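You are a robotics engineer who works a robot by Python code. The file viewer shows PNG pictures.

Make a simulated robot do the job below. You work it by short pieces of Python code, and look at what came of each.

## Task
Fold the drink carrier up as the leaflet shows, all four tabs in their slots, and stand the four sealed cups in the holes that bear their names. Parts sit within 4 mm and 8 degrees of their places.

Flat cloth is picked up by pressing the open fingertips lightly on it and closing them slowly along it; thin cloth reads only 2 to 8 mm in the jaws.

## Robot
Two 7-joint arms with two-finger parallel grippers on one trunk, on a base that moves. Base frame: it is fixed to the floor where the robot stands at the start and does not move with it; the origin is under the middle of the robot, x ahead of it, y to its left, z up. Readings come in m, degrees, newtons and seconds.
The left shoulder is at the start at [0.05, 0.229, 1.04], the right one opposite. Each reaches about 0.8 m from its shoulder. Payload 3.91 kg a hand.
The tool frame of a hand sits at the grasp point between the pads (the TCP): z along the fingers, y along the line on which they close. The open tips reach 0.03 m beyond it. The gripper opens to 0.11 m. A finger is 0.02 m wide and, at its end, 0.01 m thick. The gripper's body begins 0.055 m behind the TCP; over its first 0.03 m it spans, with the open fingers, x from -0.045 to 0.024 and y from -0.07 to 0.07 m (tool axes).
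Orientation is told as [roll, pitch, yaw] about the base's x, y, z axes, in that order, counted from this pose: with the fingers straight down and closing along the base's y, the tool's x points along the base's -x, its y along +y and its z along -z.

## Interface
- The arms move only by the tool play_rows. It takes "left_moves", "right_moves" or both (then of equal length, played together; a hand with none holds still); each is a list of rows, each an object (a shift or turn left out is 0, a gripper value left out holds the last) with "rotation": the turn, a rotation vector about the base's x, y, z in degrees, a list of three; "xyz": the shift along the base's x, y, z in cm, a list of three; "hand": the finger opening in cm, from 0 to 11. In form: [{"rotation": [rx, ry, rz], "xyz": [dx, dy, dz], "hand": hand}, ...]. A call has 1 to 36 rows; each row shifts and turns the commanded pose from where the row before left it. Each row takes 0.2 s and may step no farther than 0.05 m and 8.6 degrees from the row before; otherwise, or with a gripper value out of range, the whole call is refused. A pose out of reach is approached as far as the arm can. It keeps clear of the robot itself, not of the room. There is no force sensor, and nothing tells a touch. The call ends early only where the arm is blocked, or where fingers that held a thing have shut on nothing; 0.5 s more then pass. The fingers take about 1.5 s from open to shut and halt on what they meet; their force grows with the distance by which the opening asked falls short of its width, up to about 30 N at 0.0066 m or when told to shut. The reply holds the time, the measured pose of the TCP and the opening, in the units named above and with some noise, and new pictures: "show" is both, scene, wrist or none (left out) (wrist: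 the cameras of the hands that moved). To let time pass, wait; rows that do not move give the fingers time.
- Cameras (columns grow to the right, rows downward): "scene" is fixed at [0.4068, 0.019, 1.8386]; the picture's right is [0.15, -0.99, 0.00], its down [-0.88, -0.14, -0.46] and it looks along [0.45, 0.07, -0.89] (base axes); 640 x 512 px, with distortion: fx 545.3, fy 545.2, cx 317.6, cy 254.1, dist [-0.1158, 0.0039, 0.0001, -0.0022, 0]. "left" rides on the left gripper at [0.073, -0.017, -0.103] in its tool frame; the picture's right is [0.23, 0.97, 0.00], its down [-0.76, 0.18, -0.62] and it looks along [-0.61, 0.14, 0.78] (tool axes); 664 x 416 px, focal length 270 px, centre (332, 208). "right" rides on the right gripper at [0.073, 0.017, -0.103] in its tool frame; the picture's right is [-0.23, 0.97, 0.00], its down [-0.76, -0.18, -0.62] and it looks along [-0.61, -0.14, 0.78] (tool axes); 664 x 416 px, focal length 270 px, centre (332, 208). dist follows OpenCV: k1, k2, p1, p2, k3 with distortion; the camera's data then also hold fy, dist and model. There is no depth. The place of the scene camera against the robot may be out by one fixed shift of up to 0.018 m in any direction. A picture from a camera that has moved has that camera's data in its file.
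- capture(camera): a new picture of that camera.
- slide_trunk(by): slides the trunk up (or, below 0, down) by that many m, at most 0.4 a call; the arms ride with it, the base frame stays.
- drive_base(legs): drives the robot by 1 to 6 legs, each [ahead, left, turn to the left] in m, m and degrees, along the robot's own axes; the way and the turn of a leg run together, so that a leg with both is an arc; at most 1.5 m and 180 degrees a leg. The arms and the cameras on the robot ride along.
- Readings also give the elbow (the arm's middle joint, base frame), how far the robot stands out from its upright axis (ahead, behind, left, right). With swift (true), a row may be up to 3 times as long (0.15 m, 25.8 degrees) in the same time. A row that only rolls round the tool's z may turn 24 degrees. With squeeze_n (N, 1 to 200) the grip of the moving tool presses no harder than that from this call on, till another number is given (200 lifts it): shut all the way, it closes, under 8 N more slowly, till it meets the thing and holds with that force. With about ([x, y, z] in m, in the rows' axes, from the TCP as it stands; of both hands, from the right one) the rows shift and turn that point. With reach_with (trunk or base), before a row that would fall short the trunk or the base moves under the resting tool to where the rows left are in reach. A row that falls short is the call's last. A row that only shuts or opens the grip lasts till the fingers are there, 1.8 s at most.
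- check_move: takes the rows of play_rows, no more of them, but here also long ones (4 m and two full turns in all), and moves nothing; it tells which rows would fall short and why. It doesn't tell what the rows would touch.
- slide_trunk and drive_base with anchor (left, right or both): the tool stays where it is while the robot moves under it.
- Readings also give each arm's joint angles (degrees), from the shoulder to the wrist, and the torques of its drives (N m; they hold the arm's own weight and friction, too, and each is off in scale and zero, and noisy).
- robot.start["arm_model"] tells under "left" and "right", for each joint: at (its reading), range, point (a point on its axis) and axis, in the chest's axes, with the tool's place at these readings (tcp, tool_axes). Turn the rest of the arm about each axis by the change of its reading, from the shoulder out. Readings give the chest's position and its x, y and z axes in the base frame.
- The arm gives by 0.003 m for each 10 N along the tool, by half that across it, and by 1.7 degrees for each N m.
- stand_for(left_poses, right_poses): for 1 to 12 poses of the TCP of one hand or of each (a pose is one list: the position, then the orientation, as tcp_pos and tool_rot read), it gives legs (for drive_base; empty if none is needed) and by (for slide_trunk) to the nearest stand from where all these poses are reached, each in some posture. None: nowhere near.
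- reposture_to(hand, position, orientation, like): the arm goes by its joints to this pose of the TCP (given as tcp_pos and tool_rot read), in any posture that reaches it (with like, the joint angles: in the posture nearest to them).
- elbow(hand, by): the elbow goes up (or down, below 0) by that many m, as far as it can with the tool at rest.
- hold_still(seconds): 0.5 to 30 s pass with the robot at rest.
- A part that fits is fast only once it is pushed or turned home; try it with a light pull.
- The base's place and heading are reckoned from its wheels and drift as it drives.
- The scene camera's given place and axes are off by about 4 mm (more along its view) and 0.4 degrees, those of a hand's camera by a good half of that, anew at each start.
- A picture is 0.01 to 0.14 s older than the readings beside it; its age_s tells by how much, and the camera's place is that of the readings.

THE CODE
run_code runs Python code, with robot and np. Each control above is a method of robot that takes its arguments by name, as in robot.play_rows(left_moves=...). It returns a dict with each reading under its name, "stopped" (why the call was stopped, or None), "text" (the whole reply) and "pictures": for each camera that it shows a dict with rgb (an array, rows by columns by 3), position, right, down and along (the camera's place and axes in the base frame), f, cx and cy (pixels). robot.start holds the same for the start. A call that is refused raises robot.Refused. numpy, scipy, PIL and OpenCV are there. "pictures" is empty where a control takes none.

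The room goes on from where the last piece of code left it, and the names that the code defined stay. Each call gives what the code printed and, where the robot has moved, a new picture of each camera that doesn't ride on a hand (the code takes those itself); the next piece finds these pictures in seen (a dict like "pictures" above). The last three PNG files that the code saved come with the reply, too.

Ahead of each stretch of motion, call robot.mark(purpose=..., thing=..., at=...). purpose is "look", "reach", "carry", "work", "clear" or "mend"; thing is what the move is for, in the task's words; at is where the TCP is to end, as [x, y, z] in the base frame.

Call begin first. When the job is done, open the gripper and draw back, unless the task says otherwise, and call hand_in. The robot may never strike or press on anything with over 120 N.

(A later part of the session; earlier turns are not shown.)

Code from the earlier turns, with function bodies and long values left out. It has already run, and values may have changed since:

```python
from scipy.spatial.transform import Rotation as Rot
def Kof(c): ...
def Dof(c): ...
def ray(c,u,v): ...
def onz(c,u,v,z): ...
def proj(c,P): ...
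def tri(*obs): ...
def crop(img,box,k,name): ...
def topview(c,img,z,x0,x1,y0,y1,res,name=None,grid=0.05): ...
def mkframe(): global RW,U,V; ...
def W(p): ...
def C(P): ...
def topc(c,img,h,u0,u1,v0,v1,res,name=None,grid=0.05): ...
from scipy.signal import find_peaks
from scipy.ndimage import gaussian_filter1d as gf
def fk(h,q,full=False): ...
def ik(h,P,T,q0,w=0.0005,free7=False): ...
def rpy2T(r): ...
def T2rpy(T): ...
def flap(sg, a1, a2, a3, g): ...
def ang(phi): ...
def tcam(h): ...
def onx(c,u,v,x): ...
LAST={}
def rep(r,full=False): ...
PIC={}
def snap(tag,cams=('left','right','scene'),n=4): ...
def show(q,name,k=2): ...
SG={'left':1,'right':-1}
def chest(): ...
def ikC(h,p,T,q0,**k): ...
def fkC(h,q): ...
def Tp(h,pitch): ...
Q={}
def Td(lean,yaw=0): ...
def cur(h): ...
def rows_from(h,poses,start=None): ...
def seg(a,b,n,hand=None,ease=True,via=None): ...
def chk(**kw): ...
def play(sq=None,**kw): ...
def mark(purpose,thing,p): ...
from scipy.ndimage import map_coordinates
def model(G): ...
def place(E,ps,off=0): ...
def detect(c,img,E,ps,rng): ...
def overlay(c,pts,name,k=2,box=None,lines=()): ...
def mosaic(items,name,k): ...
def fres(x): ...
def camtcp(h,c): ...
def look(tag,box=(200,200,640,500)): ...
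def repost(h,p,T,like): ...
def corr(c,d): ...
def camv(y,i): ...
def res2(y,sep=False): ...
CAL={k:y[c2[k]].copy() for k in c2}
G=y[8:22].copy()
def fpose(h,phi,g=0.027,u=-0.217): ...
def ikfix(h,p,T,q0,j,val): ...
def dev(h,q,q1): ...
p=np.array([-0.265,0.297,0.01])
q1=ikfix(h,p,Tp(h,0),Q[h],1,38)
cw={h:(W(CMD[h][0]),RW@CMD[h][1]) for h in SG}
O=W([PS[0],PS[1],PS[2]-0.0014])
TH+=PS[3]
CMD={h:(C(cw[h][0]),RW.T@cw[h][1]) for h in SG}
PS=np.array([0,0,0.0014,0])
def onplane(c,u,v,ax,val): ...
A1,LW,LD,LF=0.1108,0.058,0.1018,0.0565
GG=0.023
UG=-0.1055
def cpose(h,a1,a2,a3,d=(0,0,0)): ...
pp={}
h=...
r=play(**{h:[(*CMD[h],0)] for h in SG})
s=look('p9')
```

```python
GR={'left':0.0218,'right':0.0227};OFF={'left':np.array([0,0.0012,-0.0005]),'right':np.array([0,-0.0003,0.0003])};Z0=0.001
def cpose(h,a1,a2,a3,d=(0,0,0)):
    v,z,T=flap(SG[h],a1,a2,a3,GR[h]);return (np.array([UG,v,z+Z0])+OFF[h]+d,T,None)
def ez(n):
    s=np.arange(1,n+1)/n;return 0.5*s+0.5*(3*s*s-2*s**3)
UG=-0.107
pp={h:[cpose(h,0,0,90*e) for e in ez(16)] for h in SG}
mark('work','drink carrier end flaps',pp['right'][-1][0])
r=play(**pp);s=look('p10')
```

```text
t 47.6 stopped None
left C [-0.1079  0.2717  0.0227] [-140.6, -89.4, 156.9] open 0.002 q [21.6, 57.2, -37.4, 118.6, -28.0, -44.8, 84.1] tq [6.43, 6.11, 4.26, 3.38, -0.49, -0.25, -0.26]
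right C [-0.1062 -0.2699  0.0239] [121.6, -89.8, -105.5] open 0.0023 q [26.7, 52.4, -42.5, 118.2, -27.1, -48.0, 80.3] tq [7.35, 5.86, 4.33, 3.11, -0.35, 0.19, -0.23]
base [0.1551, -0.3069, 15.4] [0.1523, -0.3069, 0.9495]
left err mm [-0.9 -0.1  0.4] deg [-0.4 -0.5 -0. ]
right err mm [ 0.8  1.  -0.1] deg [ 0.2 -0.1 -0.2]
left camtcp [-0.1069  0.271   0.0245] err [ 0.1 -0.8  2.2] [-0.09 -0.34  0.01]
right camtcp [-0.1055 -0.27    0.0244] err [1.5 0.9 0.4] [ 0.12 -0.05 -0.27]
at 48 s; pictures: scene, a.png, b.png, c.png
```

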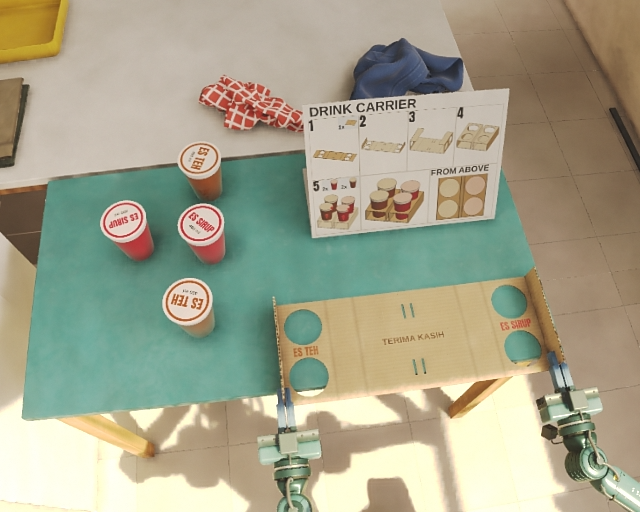

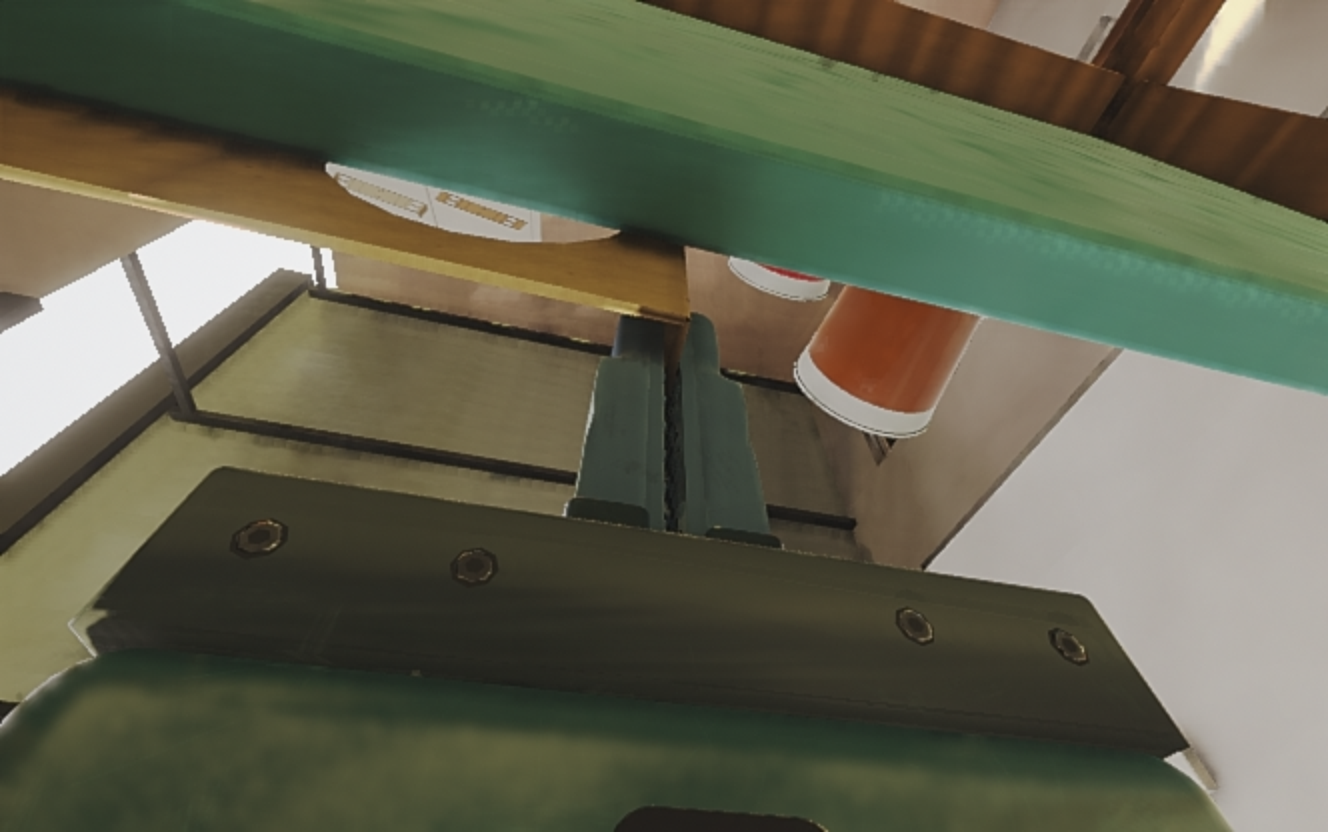

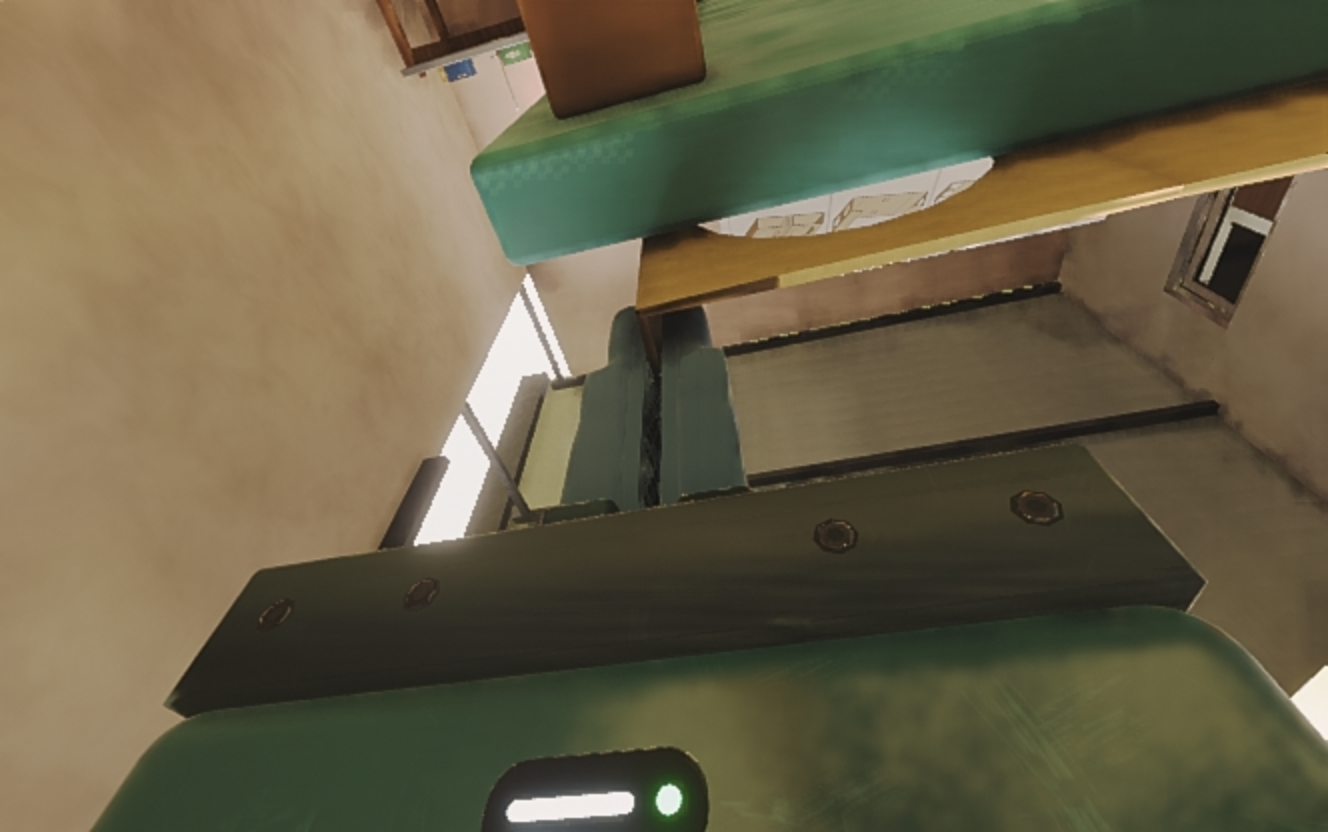

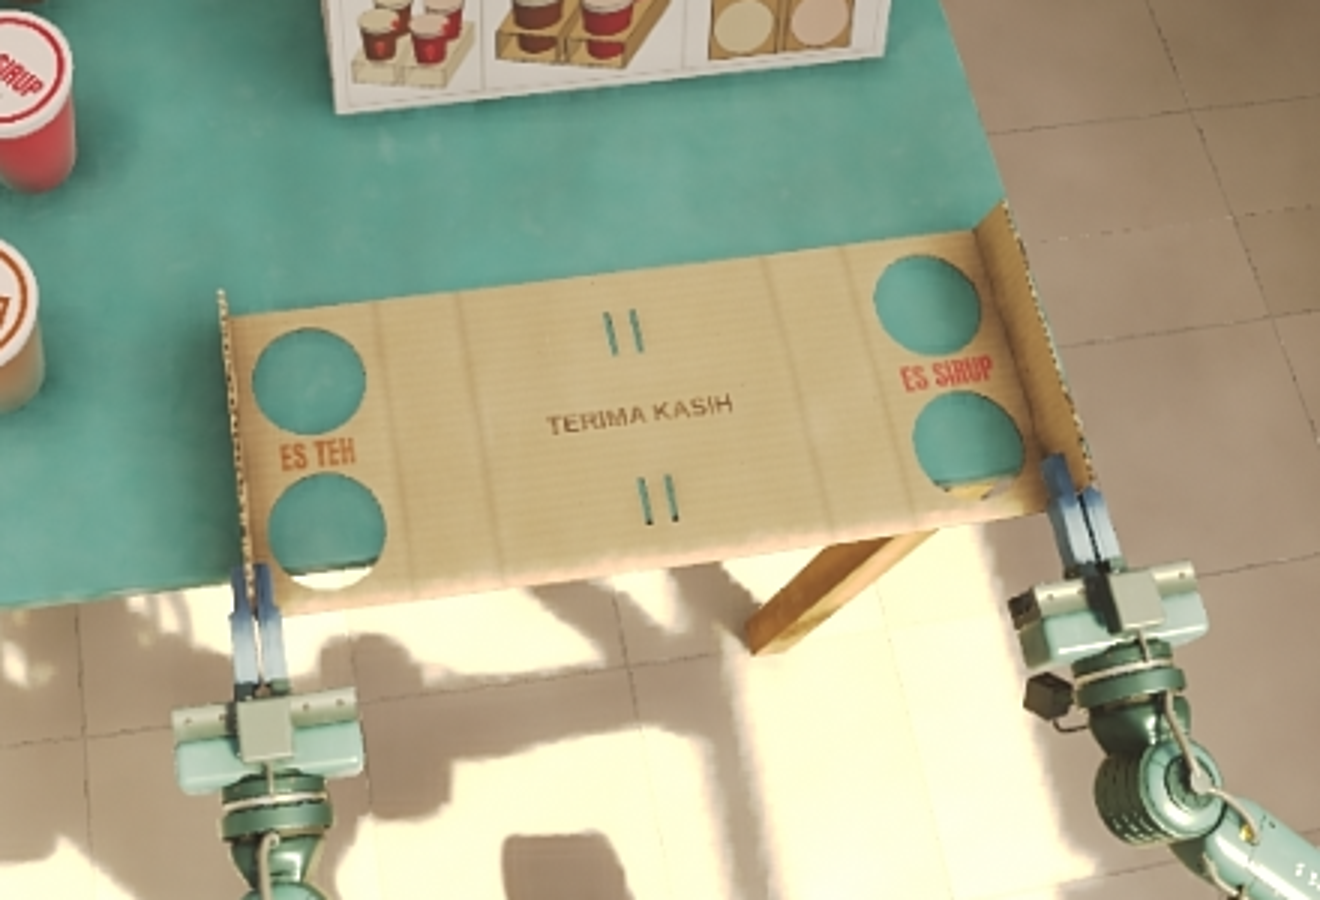

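```python
pp={h:[cpose(h,0,90*e,90) for e in ez(16)] for h in SG}
k=chk(**pp)
if 'every row' in k['text']:
    mark('work','drink carrier hole panels',pp['right'][-1][0])
    r=play(**pp);s=look('p11')
```

```text
every row is in reach
t 51.3 stopped None
left C [-0.1083  0.1472  0.1046] [90.4, 0.0, -73.5] open 0.002 q [59.3, 46.0, -68.8, 123.8, -15.9, -73.4, -10.1] tq [8.8, 0.89, 3.87, 1.0, -0.16, 0.08, -0.1]
right C [-0.1072 -0.1468  0.1046] [-90.4, -0.1, 106.0] open 0.0023 q [63.7, 40.4, -73.7, 121.2, -16.0, -76.2, -9.1] tq [9.43, 1.17, 4.23, 1.95, -0.01, 0.35, -0.16]
base [0.1551, -0.3068, 15.4] [0.1521, -0.3069, 0.9494]
left err mm [-1.3 -1.   2.3] deg [ 0.  -0.4  0.2]
right err mm [-0.2 -0.4  1.5] deg [ 0.1 -0.4 -0.3]
left camtcp [-0.108   0.1464  0.1046] err [-1.  -1.8  2.3] [ 0.07 -0.45  0.21]
right camtcp [-0.1064 -0.1471  0.1037] err [ 0.6 -0.7  0.6] [-0.23 -0.35 -0.33]
at 51 s; pictures: scene, a.png, b.png, c.png
```

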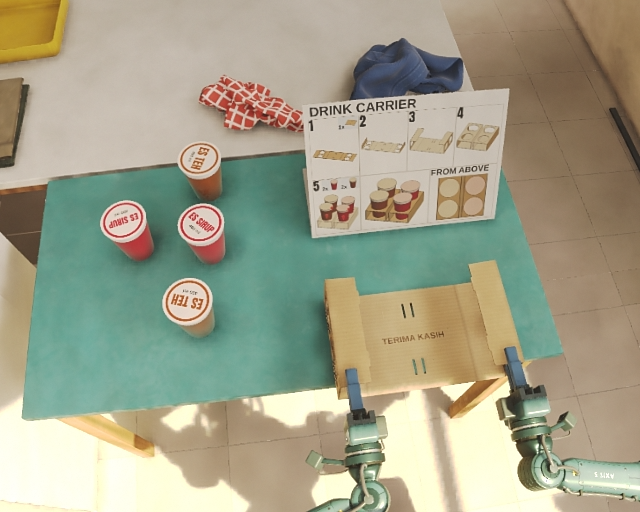

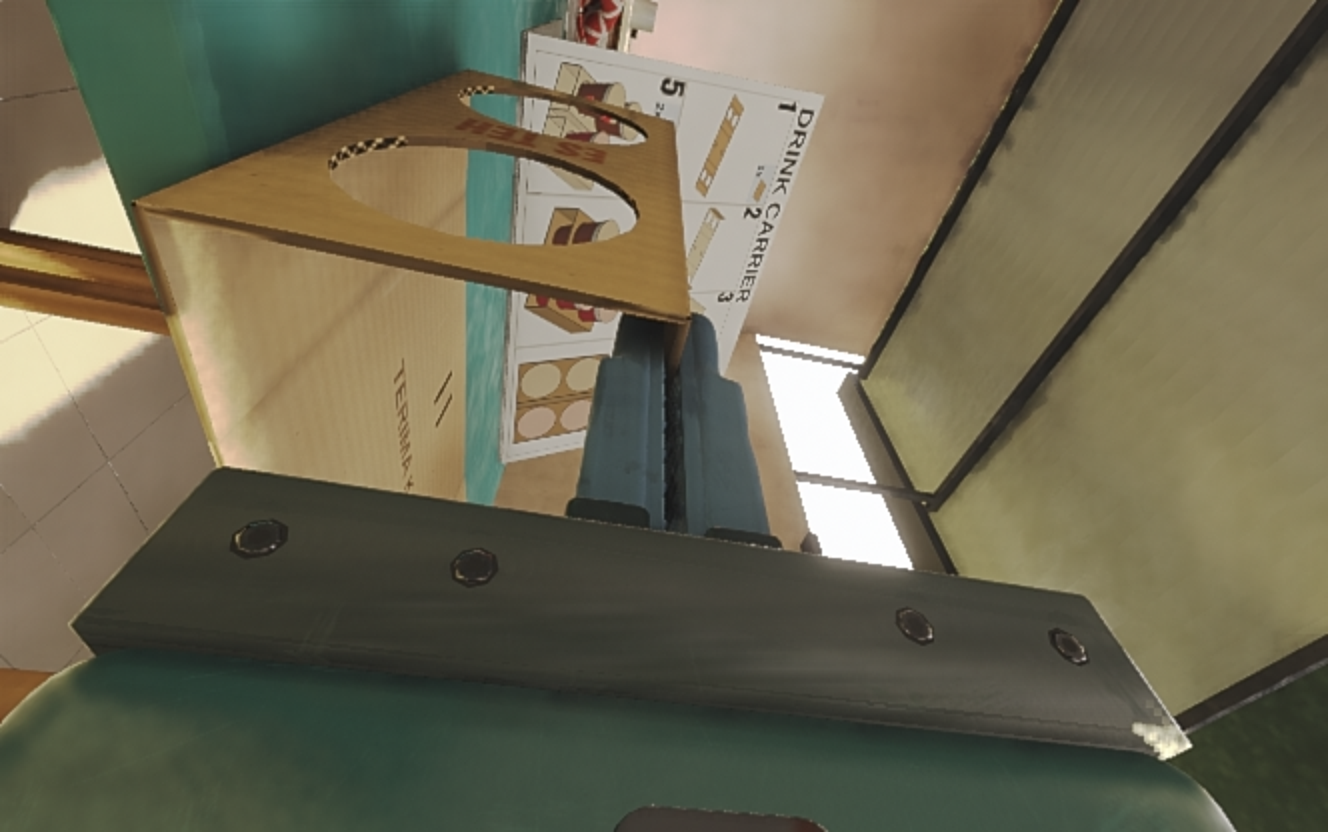

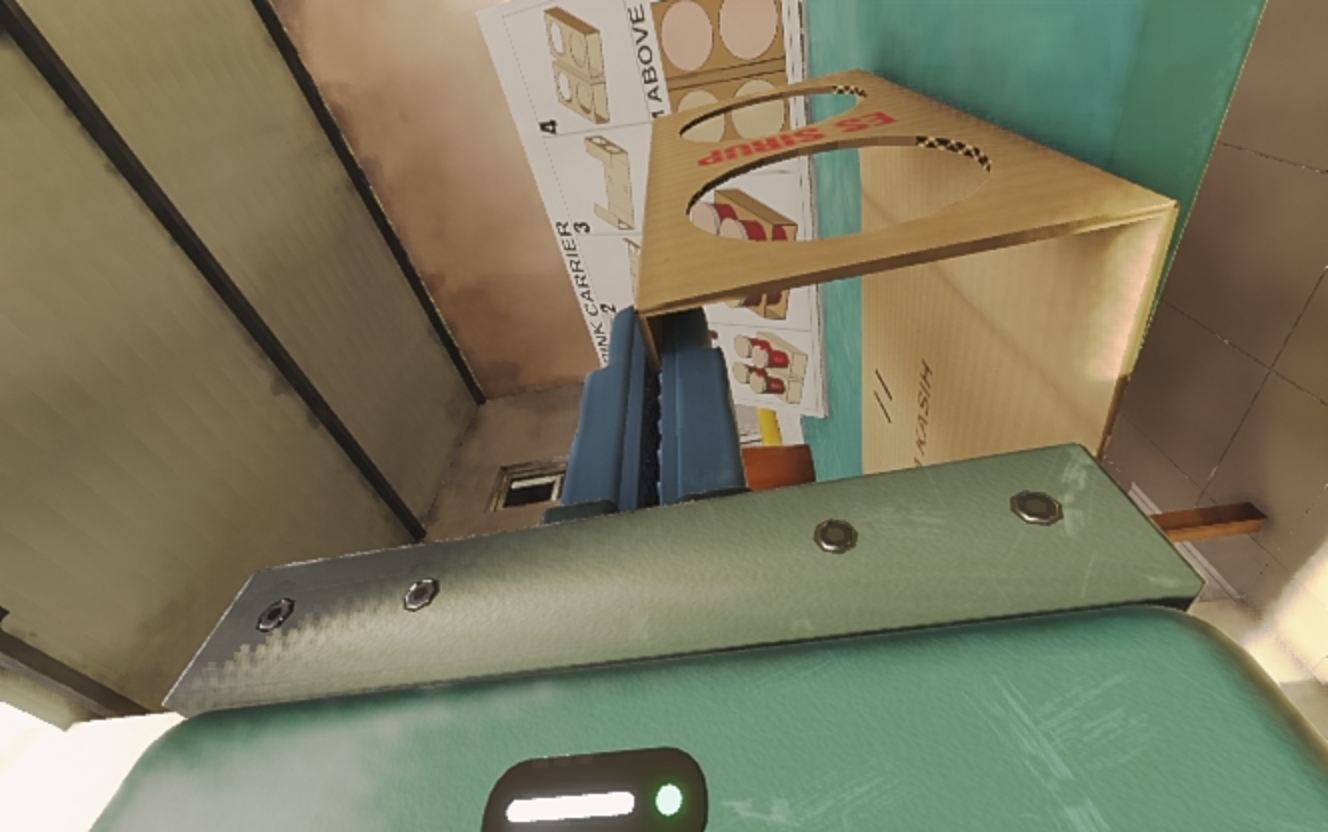

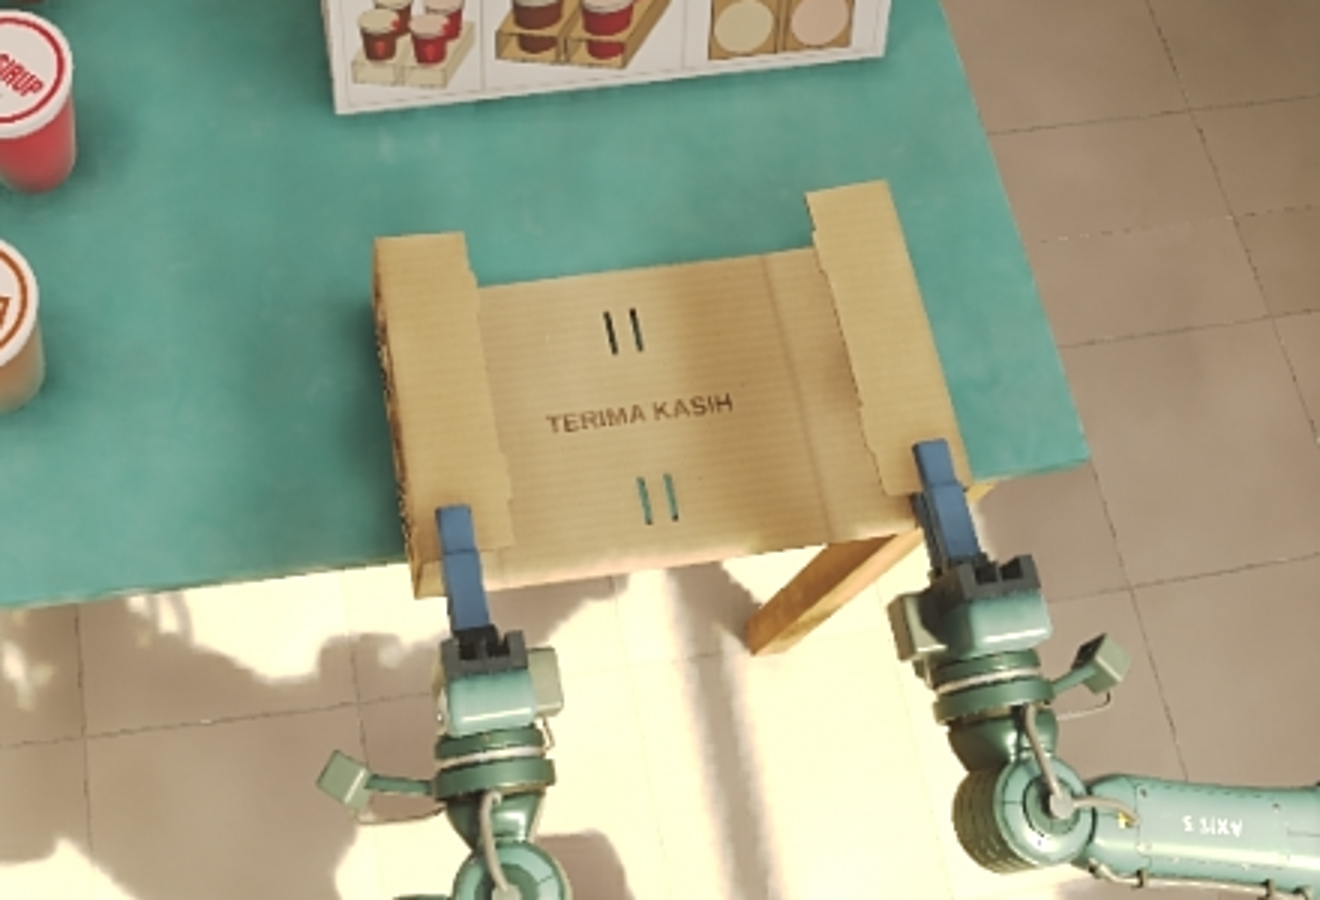

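```python
def tw(ps,rv): return (ps[0],Rot.from_rotvec(rv,degrees=True).as_matrix()@ps[1],None)
e_=ez(15)
pp={'right':[tw(cpose('right',82*e,90,90),[0,0.3*min(1,3*e),0]) for e in e_],'left':[tw(cpose('left',0,90,90,(0,0,-0.001*min(1,3*e))),[0,0.4*min(1,3*e),0]) for e in e_]}
k=chk(right=pp['right']+[cpose('right',90,90,90)])
def wire(ps,aL,aR,t=0.0015):
    # ps: u,v,z,yaw,roll,pitch ; returns list of polylines (world)
    Rb=Rot.from_euler('xyz',[ps[4],ps[5],ps[3]]).as_matrix();L=[]
    def X(P): return W(np.array(P)@Rb.T+ps[:3])
    w=0.1052
    L.append(X([[-w,-A1,t],[w,-A1,t],[w,A1,t],[-w,A1,t],[-w,-A1,t]]))
    for sg,a in((1,aL),(-1,aR)):
        for su in(1,-1): L.append(X([[su*u,sg*v,t] for u,v in[(.044,.007),(.0755,.007),(.0755,.011),(.044,.011),(.044,.007)]]))
        b=np.radians(np.cumsum(a));d=[np.array([0,sg*np.cos(x),np.sin(x)]) for x in b];n=[np.array([0,sg*np.sin(x),-np.cos(x)]) for x in b];U_=np.array([1.,0,0])
        p0=np.array([0,sg*A1,0]);p1=p0+LW*d[0];p2=p1+LD*d[1]
        for pa,pb,nn in((p0,p1,n[0]),(p1,p2,n[1])): L.append(X(np.array([pa-w*U_,pa+w*U_,pb+w*U_,pb-w*U_,pa-w*U_])+t*nn))
        half=[(w,0),(.102,LF),(.0755,LF),(.074,LF+.003),(.046,LF+.003),(.044,LF)]
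        L.append(X([p2+u*U_+l*d[2]+t*n[2] for u,l in half+[(-u,l) for u,l in half[::-1]]]))
        for su in(1,-1): L.append(X([p1+(LD/2+.0388*np.sin(x))*d[1]+(su*.0521+.0388*np.cos(x))*U_+t*n[1] for x in np.linspace(0,2*np.pi,30)]))
    return L
if 'every row' in k['text']:
    mark('work','drink carrier right wall and tabs',pp['right'][-1][0])
    r=play(**pp);s=look('p12')
    overlay(s['scenec'],[],'c.png',7,(310,250,510,420),wire(np.array([-0.0015,0,0.001,0,0,0]),(0,90,90),(82,90,90)))
```

```text
every row is in reach
t 54.8 stopped None
left C [-0.1069  0.1478  0.1022] [89.8, 0.1, -73.5] open 0.002 q [59.3, 46.1, -68.9, 123.7, -15.5, -73.3, -10.2] tq [8.68, 1.4, 4.29, 2.01, -0.32, 0.33, -0.12]
right C [-0.1069 -0.0145  0.0515] [-91.0, 81.7, 105.1] open 0.0023 q [81.5, 15.3, -103.1, 104.5, -12.0, -90.9, -69.1] tq [11.64, 0.12, 5.61, 0.55, -0.65, -0.37, -0.12]
base [0.1551, -0.3069, 15.4] [0.1542, -0.3077, 0.9496]
right err mm [0.1 0.7 1.1] deg [ 0.3 -0.4 -0.2]
left err mm [ 0.1 -0.4  0.9] deg [ 0.1 -0.2  0.2]
left camtcp [-0.1068  0.1487  0.1025] err [0.2 0.5 1.2] [ 0.23 -0.28  0.21]
right camtcp [-0.1049 -0.0142  0.051 ] err [2.1 1.  0.6] [ 0.24 -0.47 -0.1 ]
at 55 s; pictures: scene, a.png, b.png, c.png
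```

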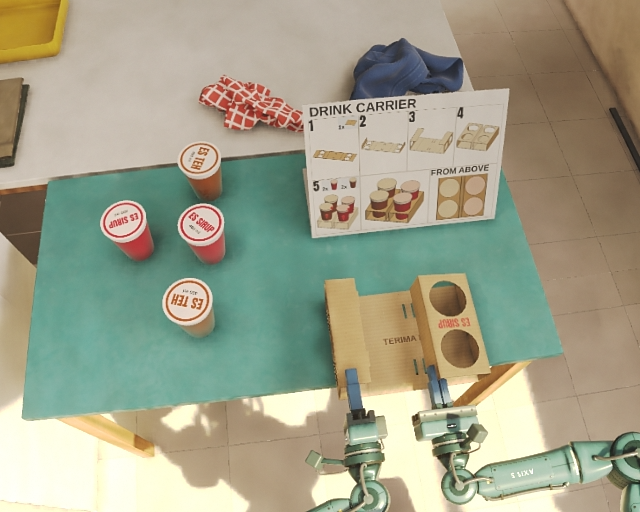

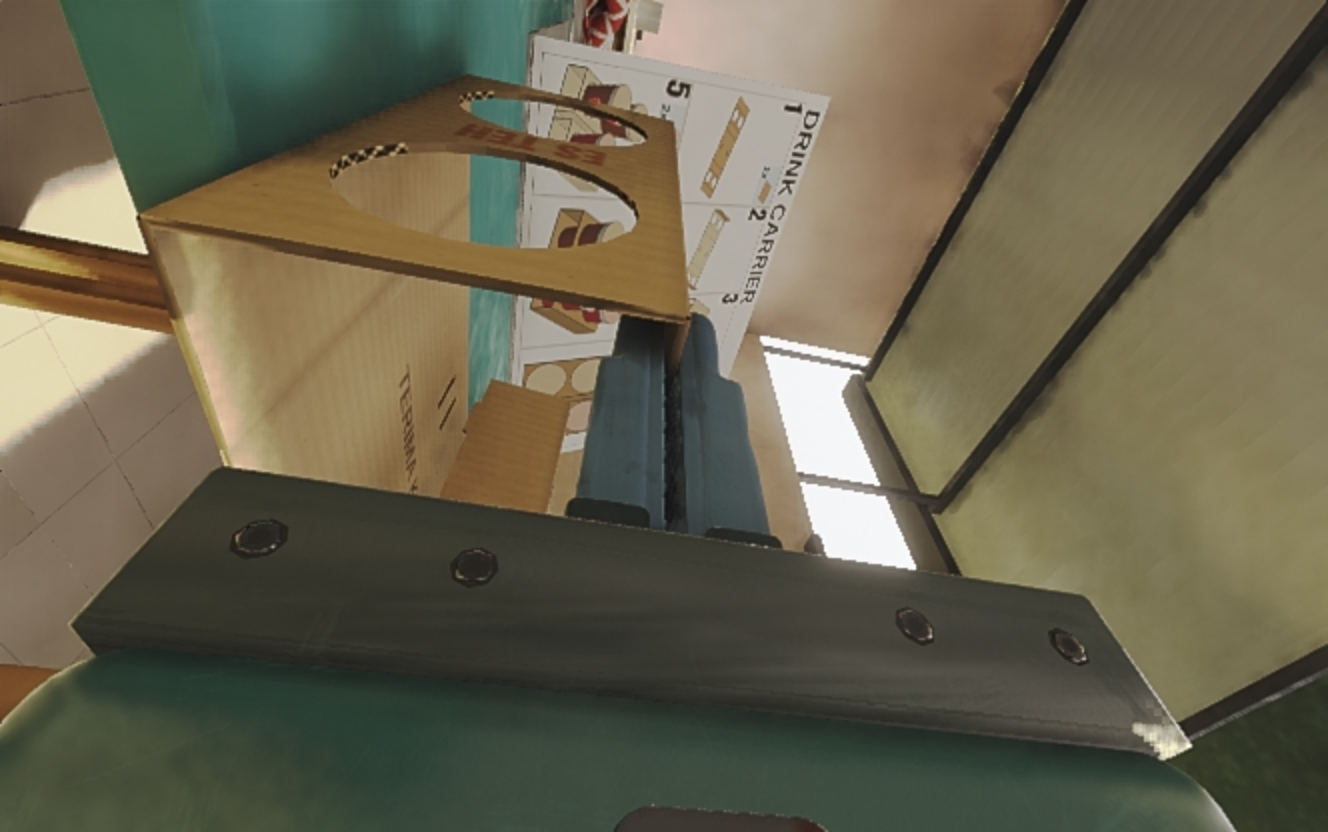

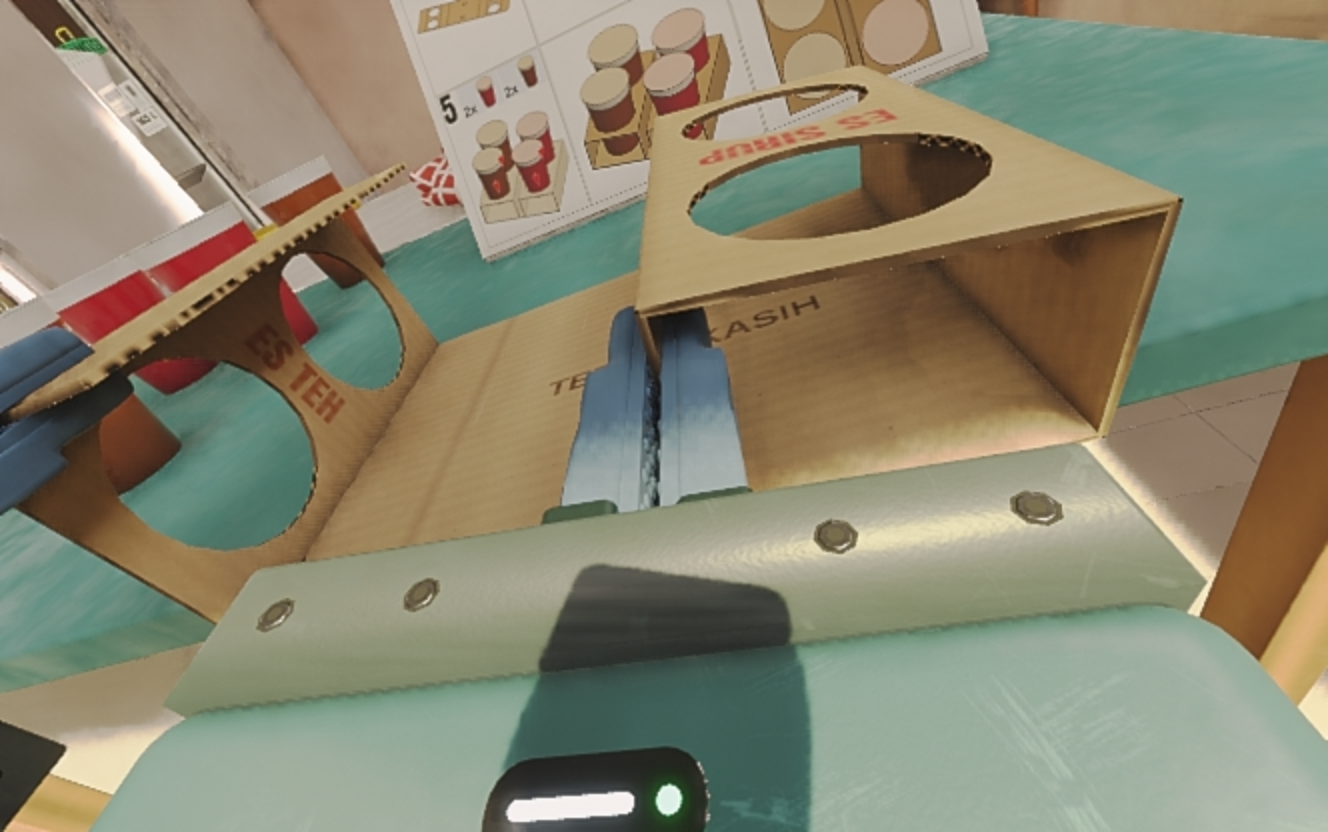

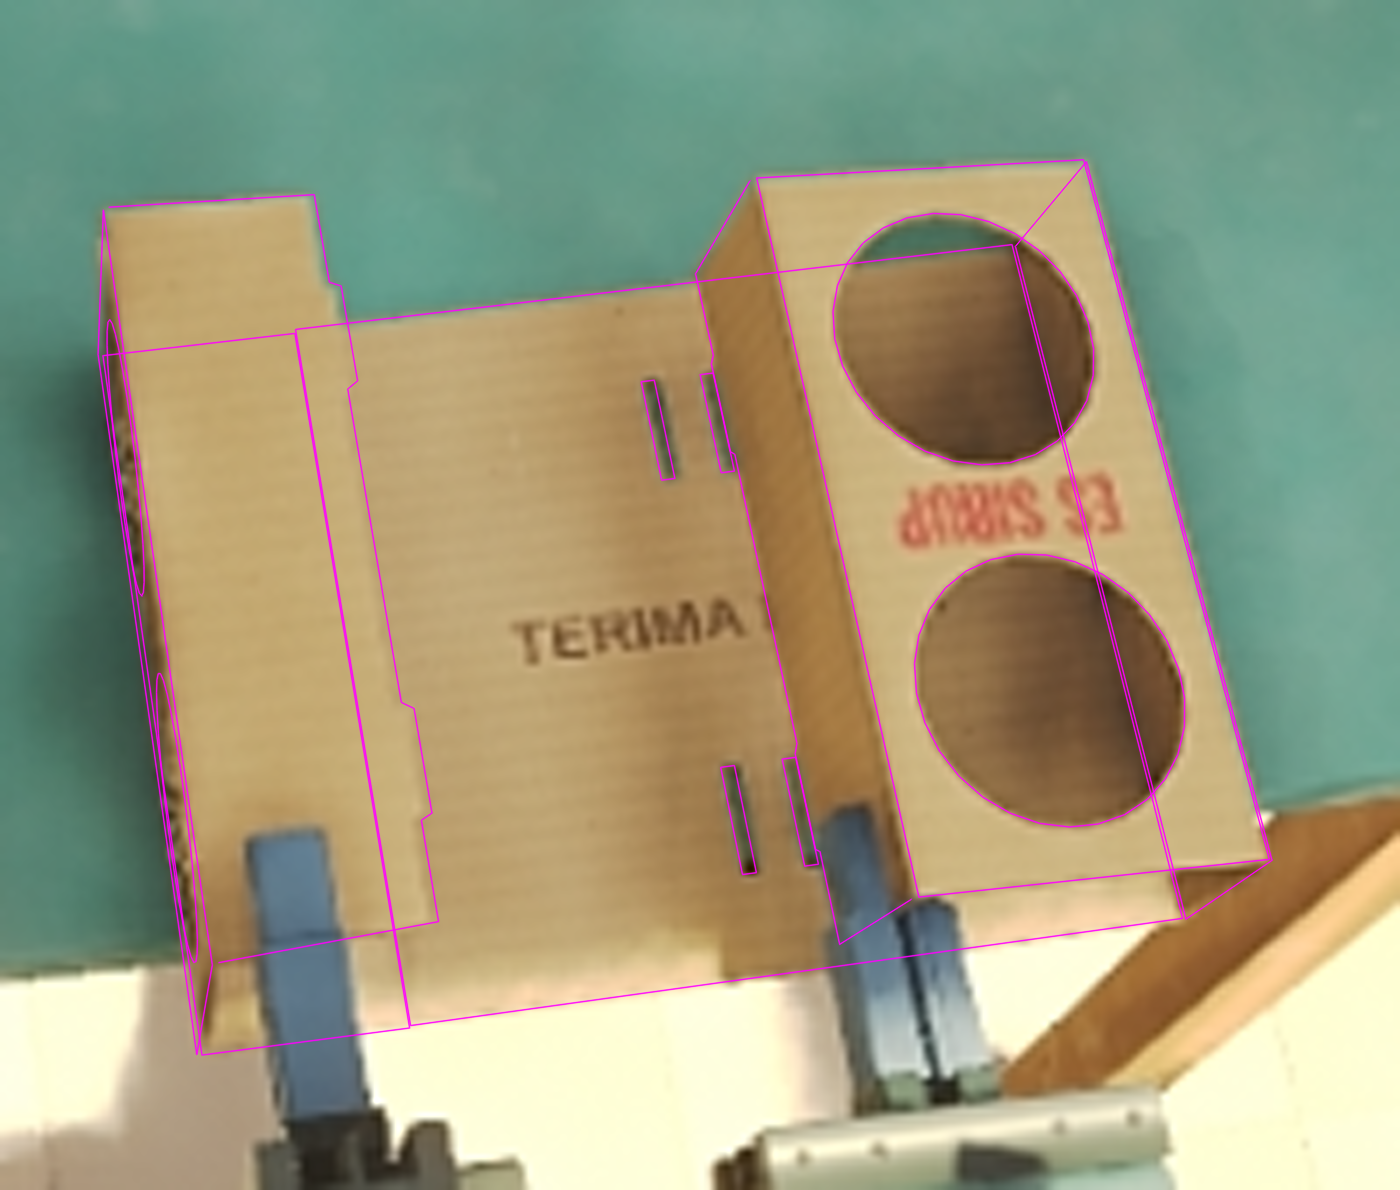

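```python
Lw=wire(np.array([-0.0015,0,0.001,0,0,0]),(0,90,90),(82,90,90))
overlay(s['rightc'],[],'a.png',4,(260,20,620,260),Lw)
overlay(s['leftc'],[],'b.png',10,(190,165,310,265),Lw)
def vprof(c,u0,u1,z,v0=-0.03,v1=0.03):
    vs=np.arange(v0,v1,0.0001);out=0
    for u in np.linspace(u0,u1,12):
        uv=proj(c,W(np.c_[np.full(len(vs),u),vs,np.full(len(vs),z)]));out=out+map_coordinates(c['rgb'][...,0],[uv[:,1],uv[:,0]],order=3)/12
    return vs,out
def slots(c,du=0):
    for u in(0.06,-0.06):
        vs,p=vprof(c,u+du-.011,u+du+.011,0.002);pk,_=find_peaks(-gf(p,6),prominence=20);print(u,(vs[pk]*1000).round(1))
slots(PIC['p9']['scenec']);slots(PIC['p11']['scenec']);slots(s['scenec'])
crop(s['scene']['rgb'],(385,265,465,400),9,'c.png')
```

```text
0.06 [-8.8  8.9]
-0.06 [-8.7  9.2]
0.06 [-8.5  9.4]
-0.06 [-8.3  9.6]
0.06 [-10.1   7.6]
-0.06 [-9.4  7.9]
at 55 s; pictures: a.png, b.png, c.png
```

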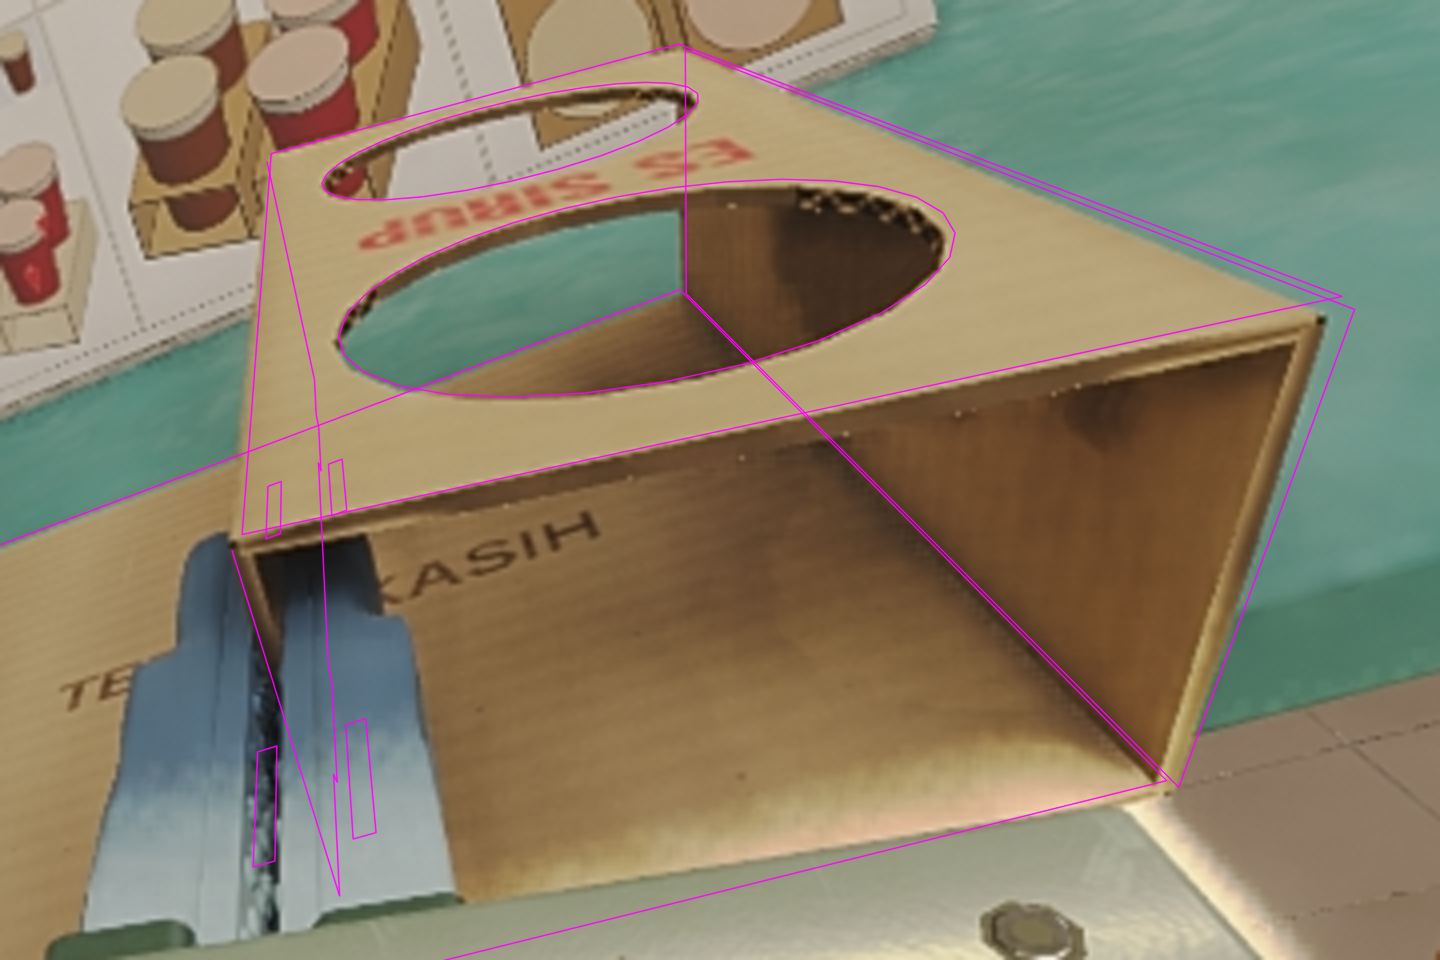

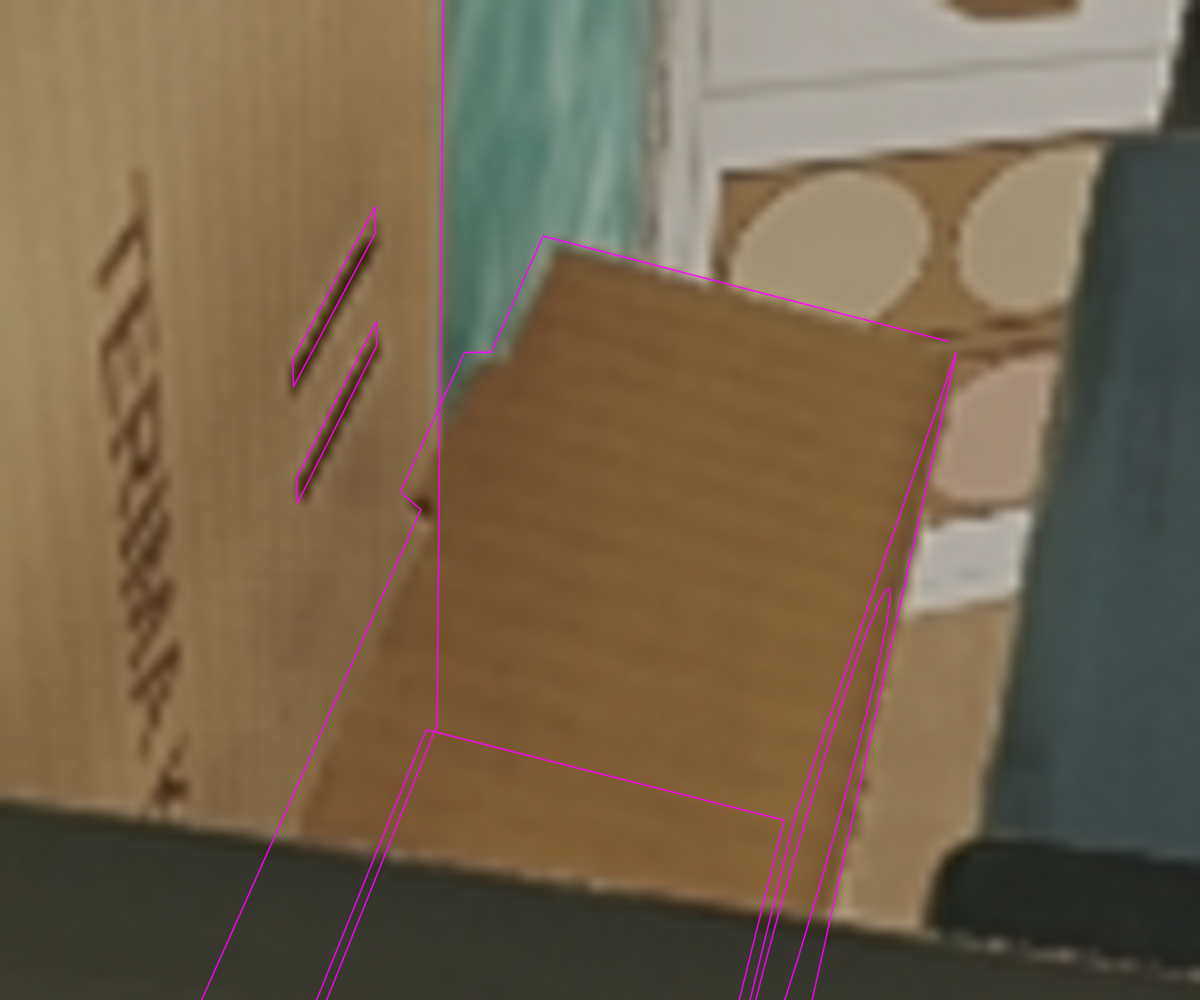

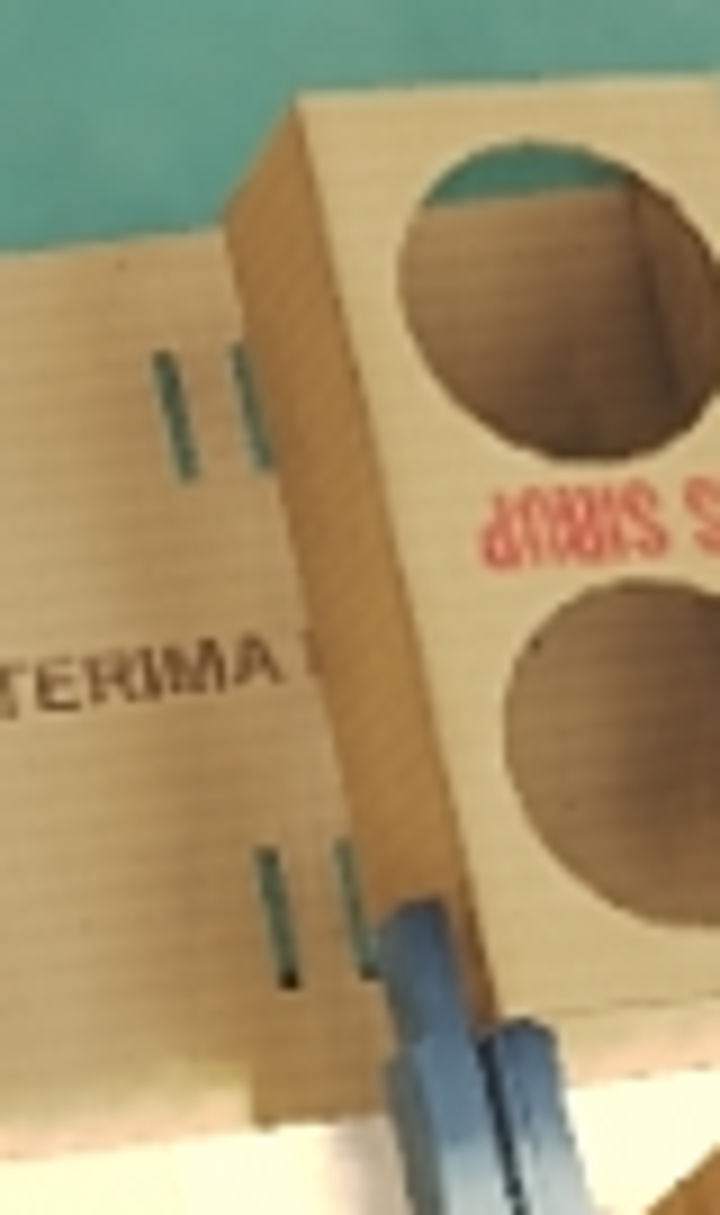

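```python
pp={'right':[tw(cpose('right',a,90,90,(-0.0005,d,0)),[0,0.5,0]) for a,d in((84,-0.001),(86,-0.0017),(87.7,-0.0017))]}
mark('work','drink carrier right tabs',pp['right'][-1][0])
r=play(**pp);s=look('p13');slots(s['scenec'])
Lw=wire(np.array([-0.001,-0.001,0.001,0,0,0]),(0,89,91),(87.5,90,90))
overlay(s['rightc'],[],'a.png',4,(260,20,620,260),Lw)
crop(s['left']['rgb']*1.3,(190,165,310,265),10,'b.png')
crop(s['scene']['rgb'],(385,265,465,400),9,'c.png')
```

```text
t 55.9 stopped None
left C [-0.107   0.1477  0.1018] [89.8, 0.0, -73.6] open 0.002 q [59.2, 46.1, -68.9, 123.7, -15.5, -73.2, -10.1] tq [8.84, 1.68, 4.19, 1.91, -0.34, 0.29, -0.04]
right C [-0.1071 -0.0121  0.0407] [-92.2, 87.7, 103.9] open 0.0023 q [81.9, 14.1, -105.3, 103.4, -11.8, -91.3, -72.8] tq [11.85, 0.72, 5.32, 0.36, -0.43, -0.44, -0.15]
base [0.1551, -0.3068, 15.4] [0.1541, -0.3076, 0.9497]
right err mm [0.4 0.4 0. ] deg [-0.  -0.6 -0.2]
left camtcp [-0.1069  0.1486  0.1021] err [0.1 0.4 0.8] [ 0.12 -0.26  0.16]
right camtcp [-0.1059 -0.012   0.0405] err [ 1.6  0.5 -0.2] [-0.   -0.53 -0.18]
0.06 [3.6]
-0.06 [4.]
at 56 s; pictures: scene, a.png, b.png, c.png
```

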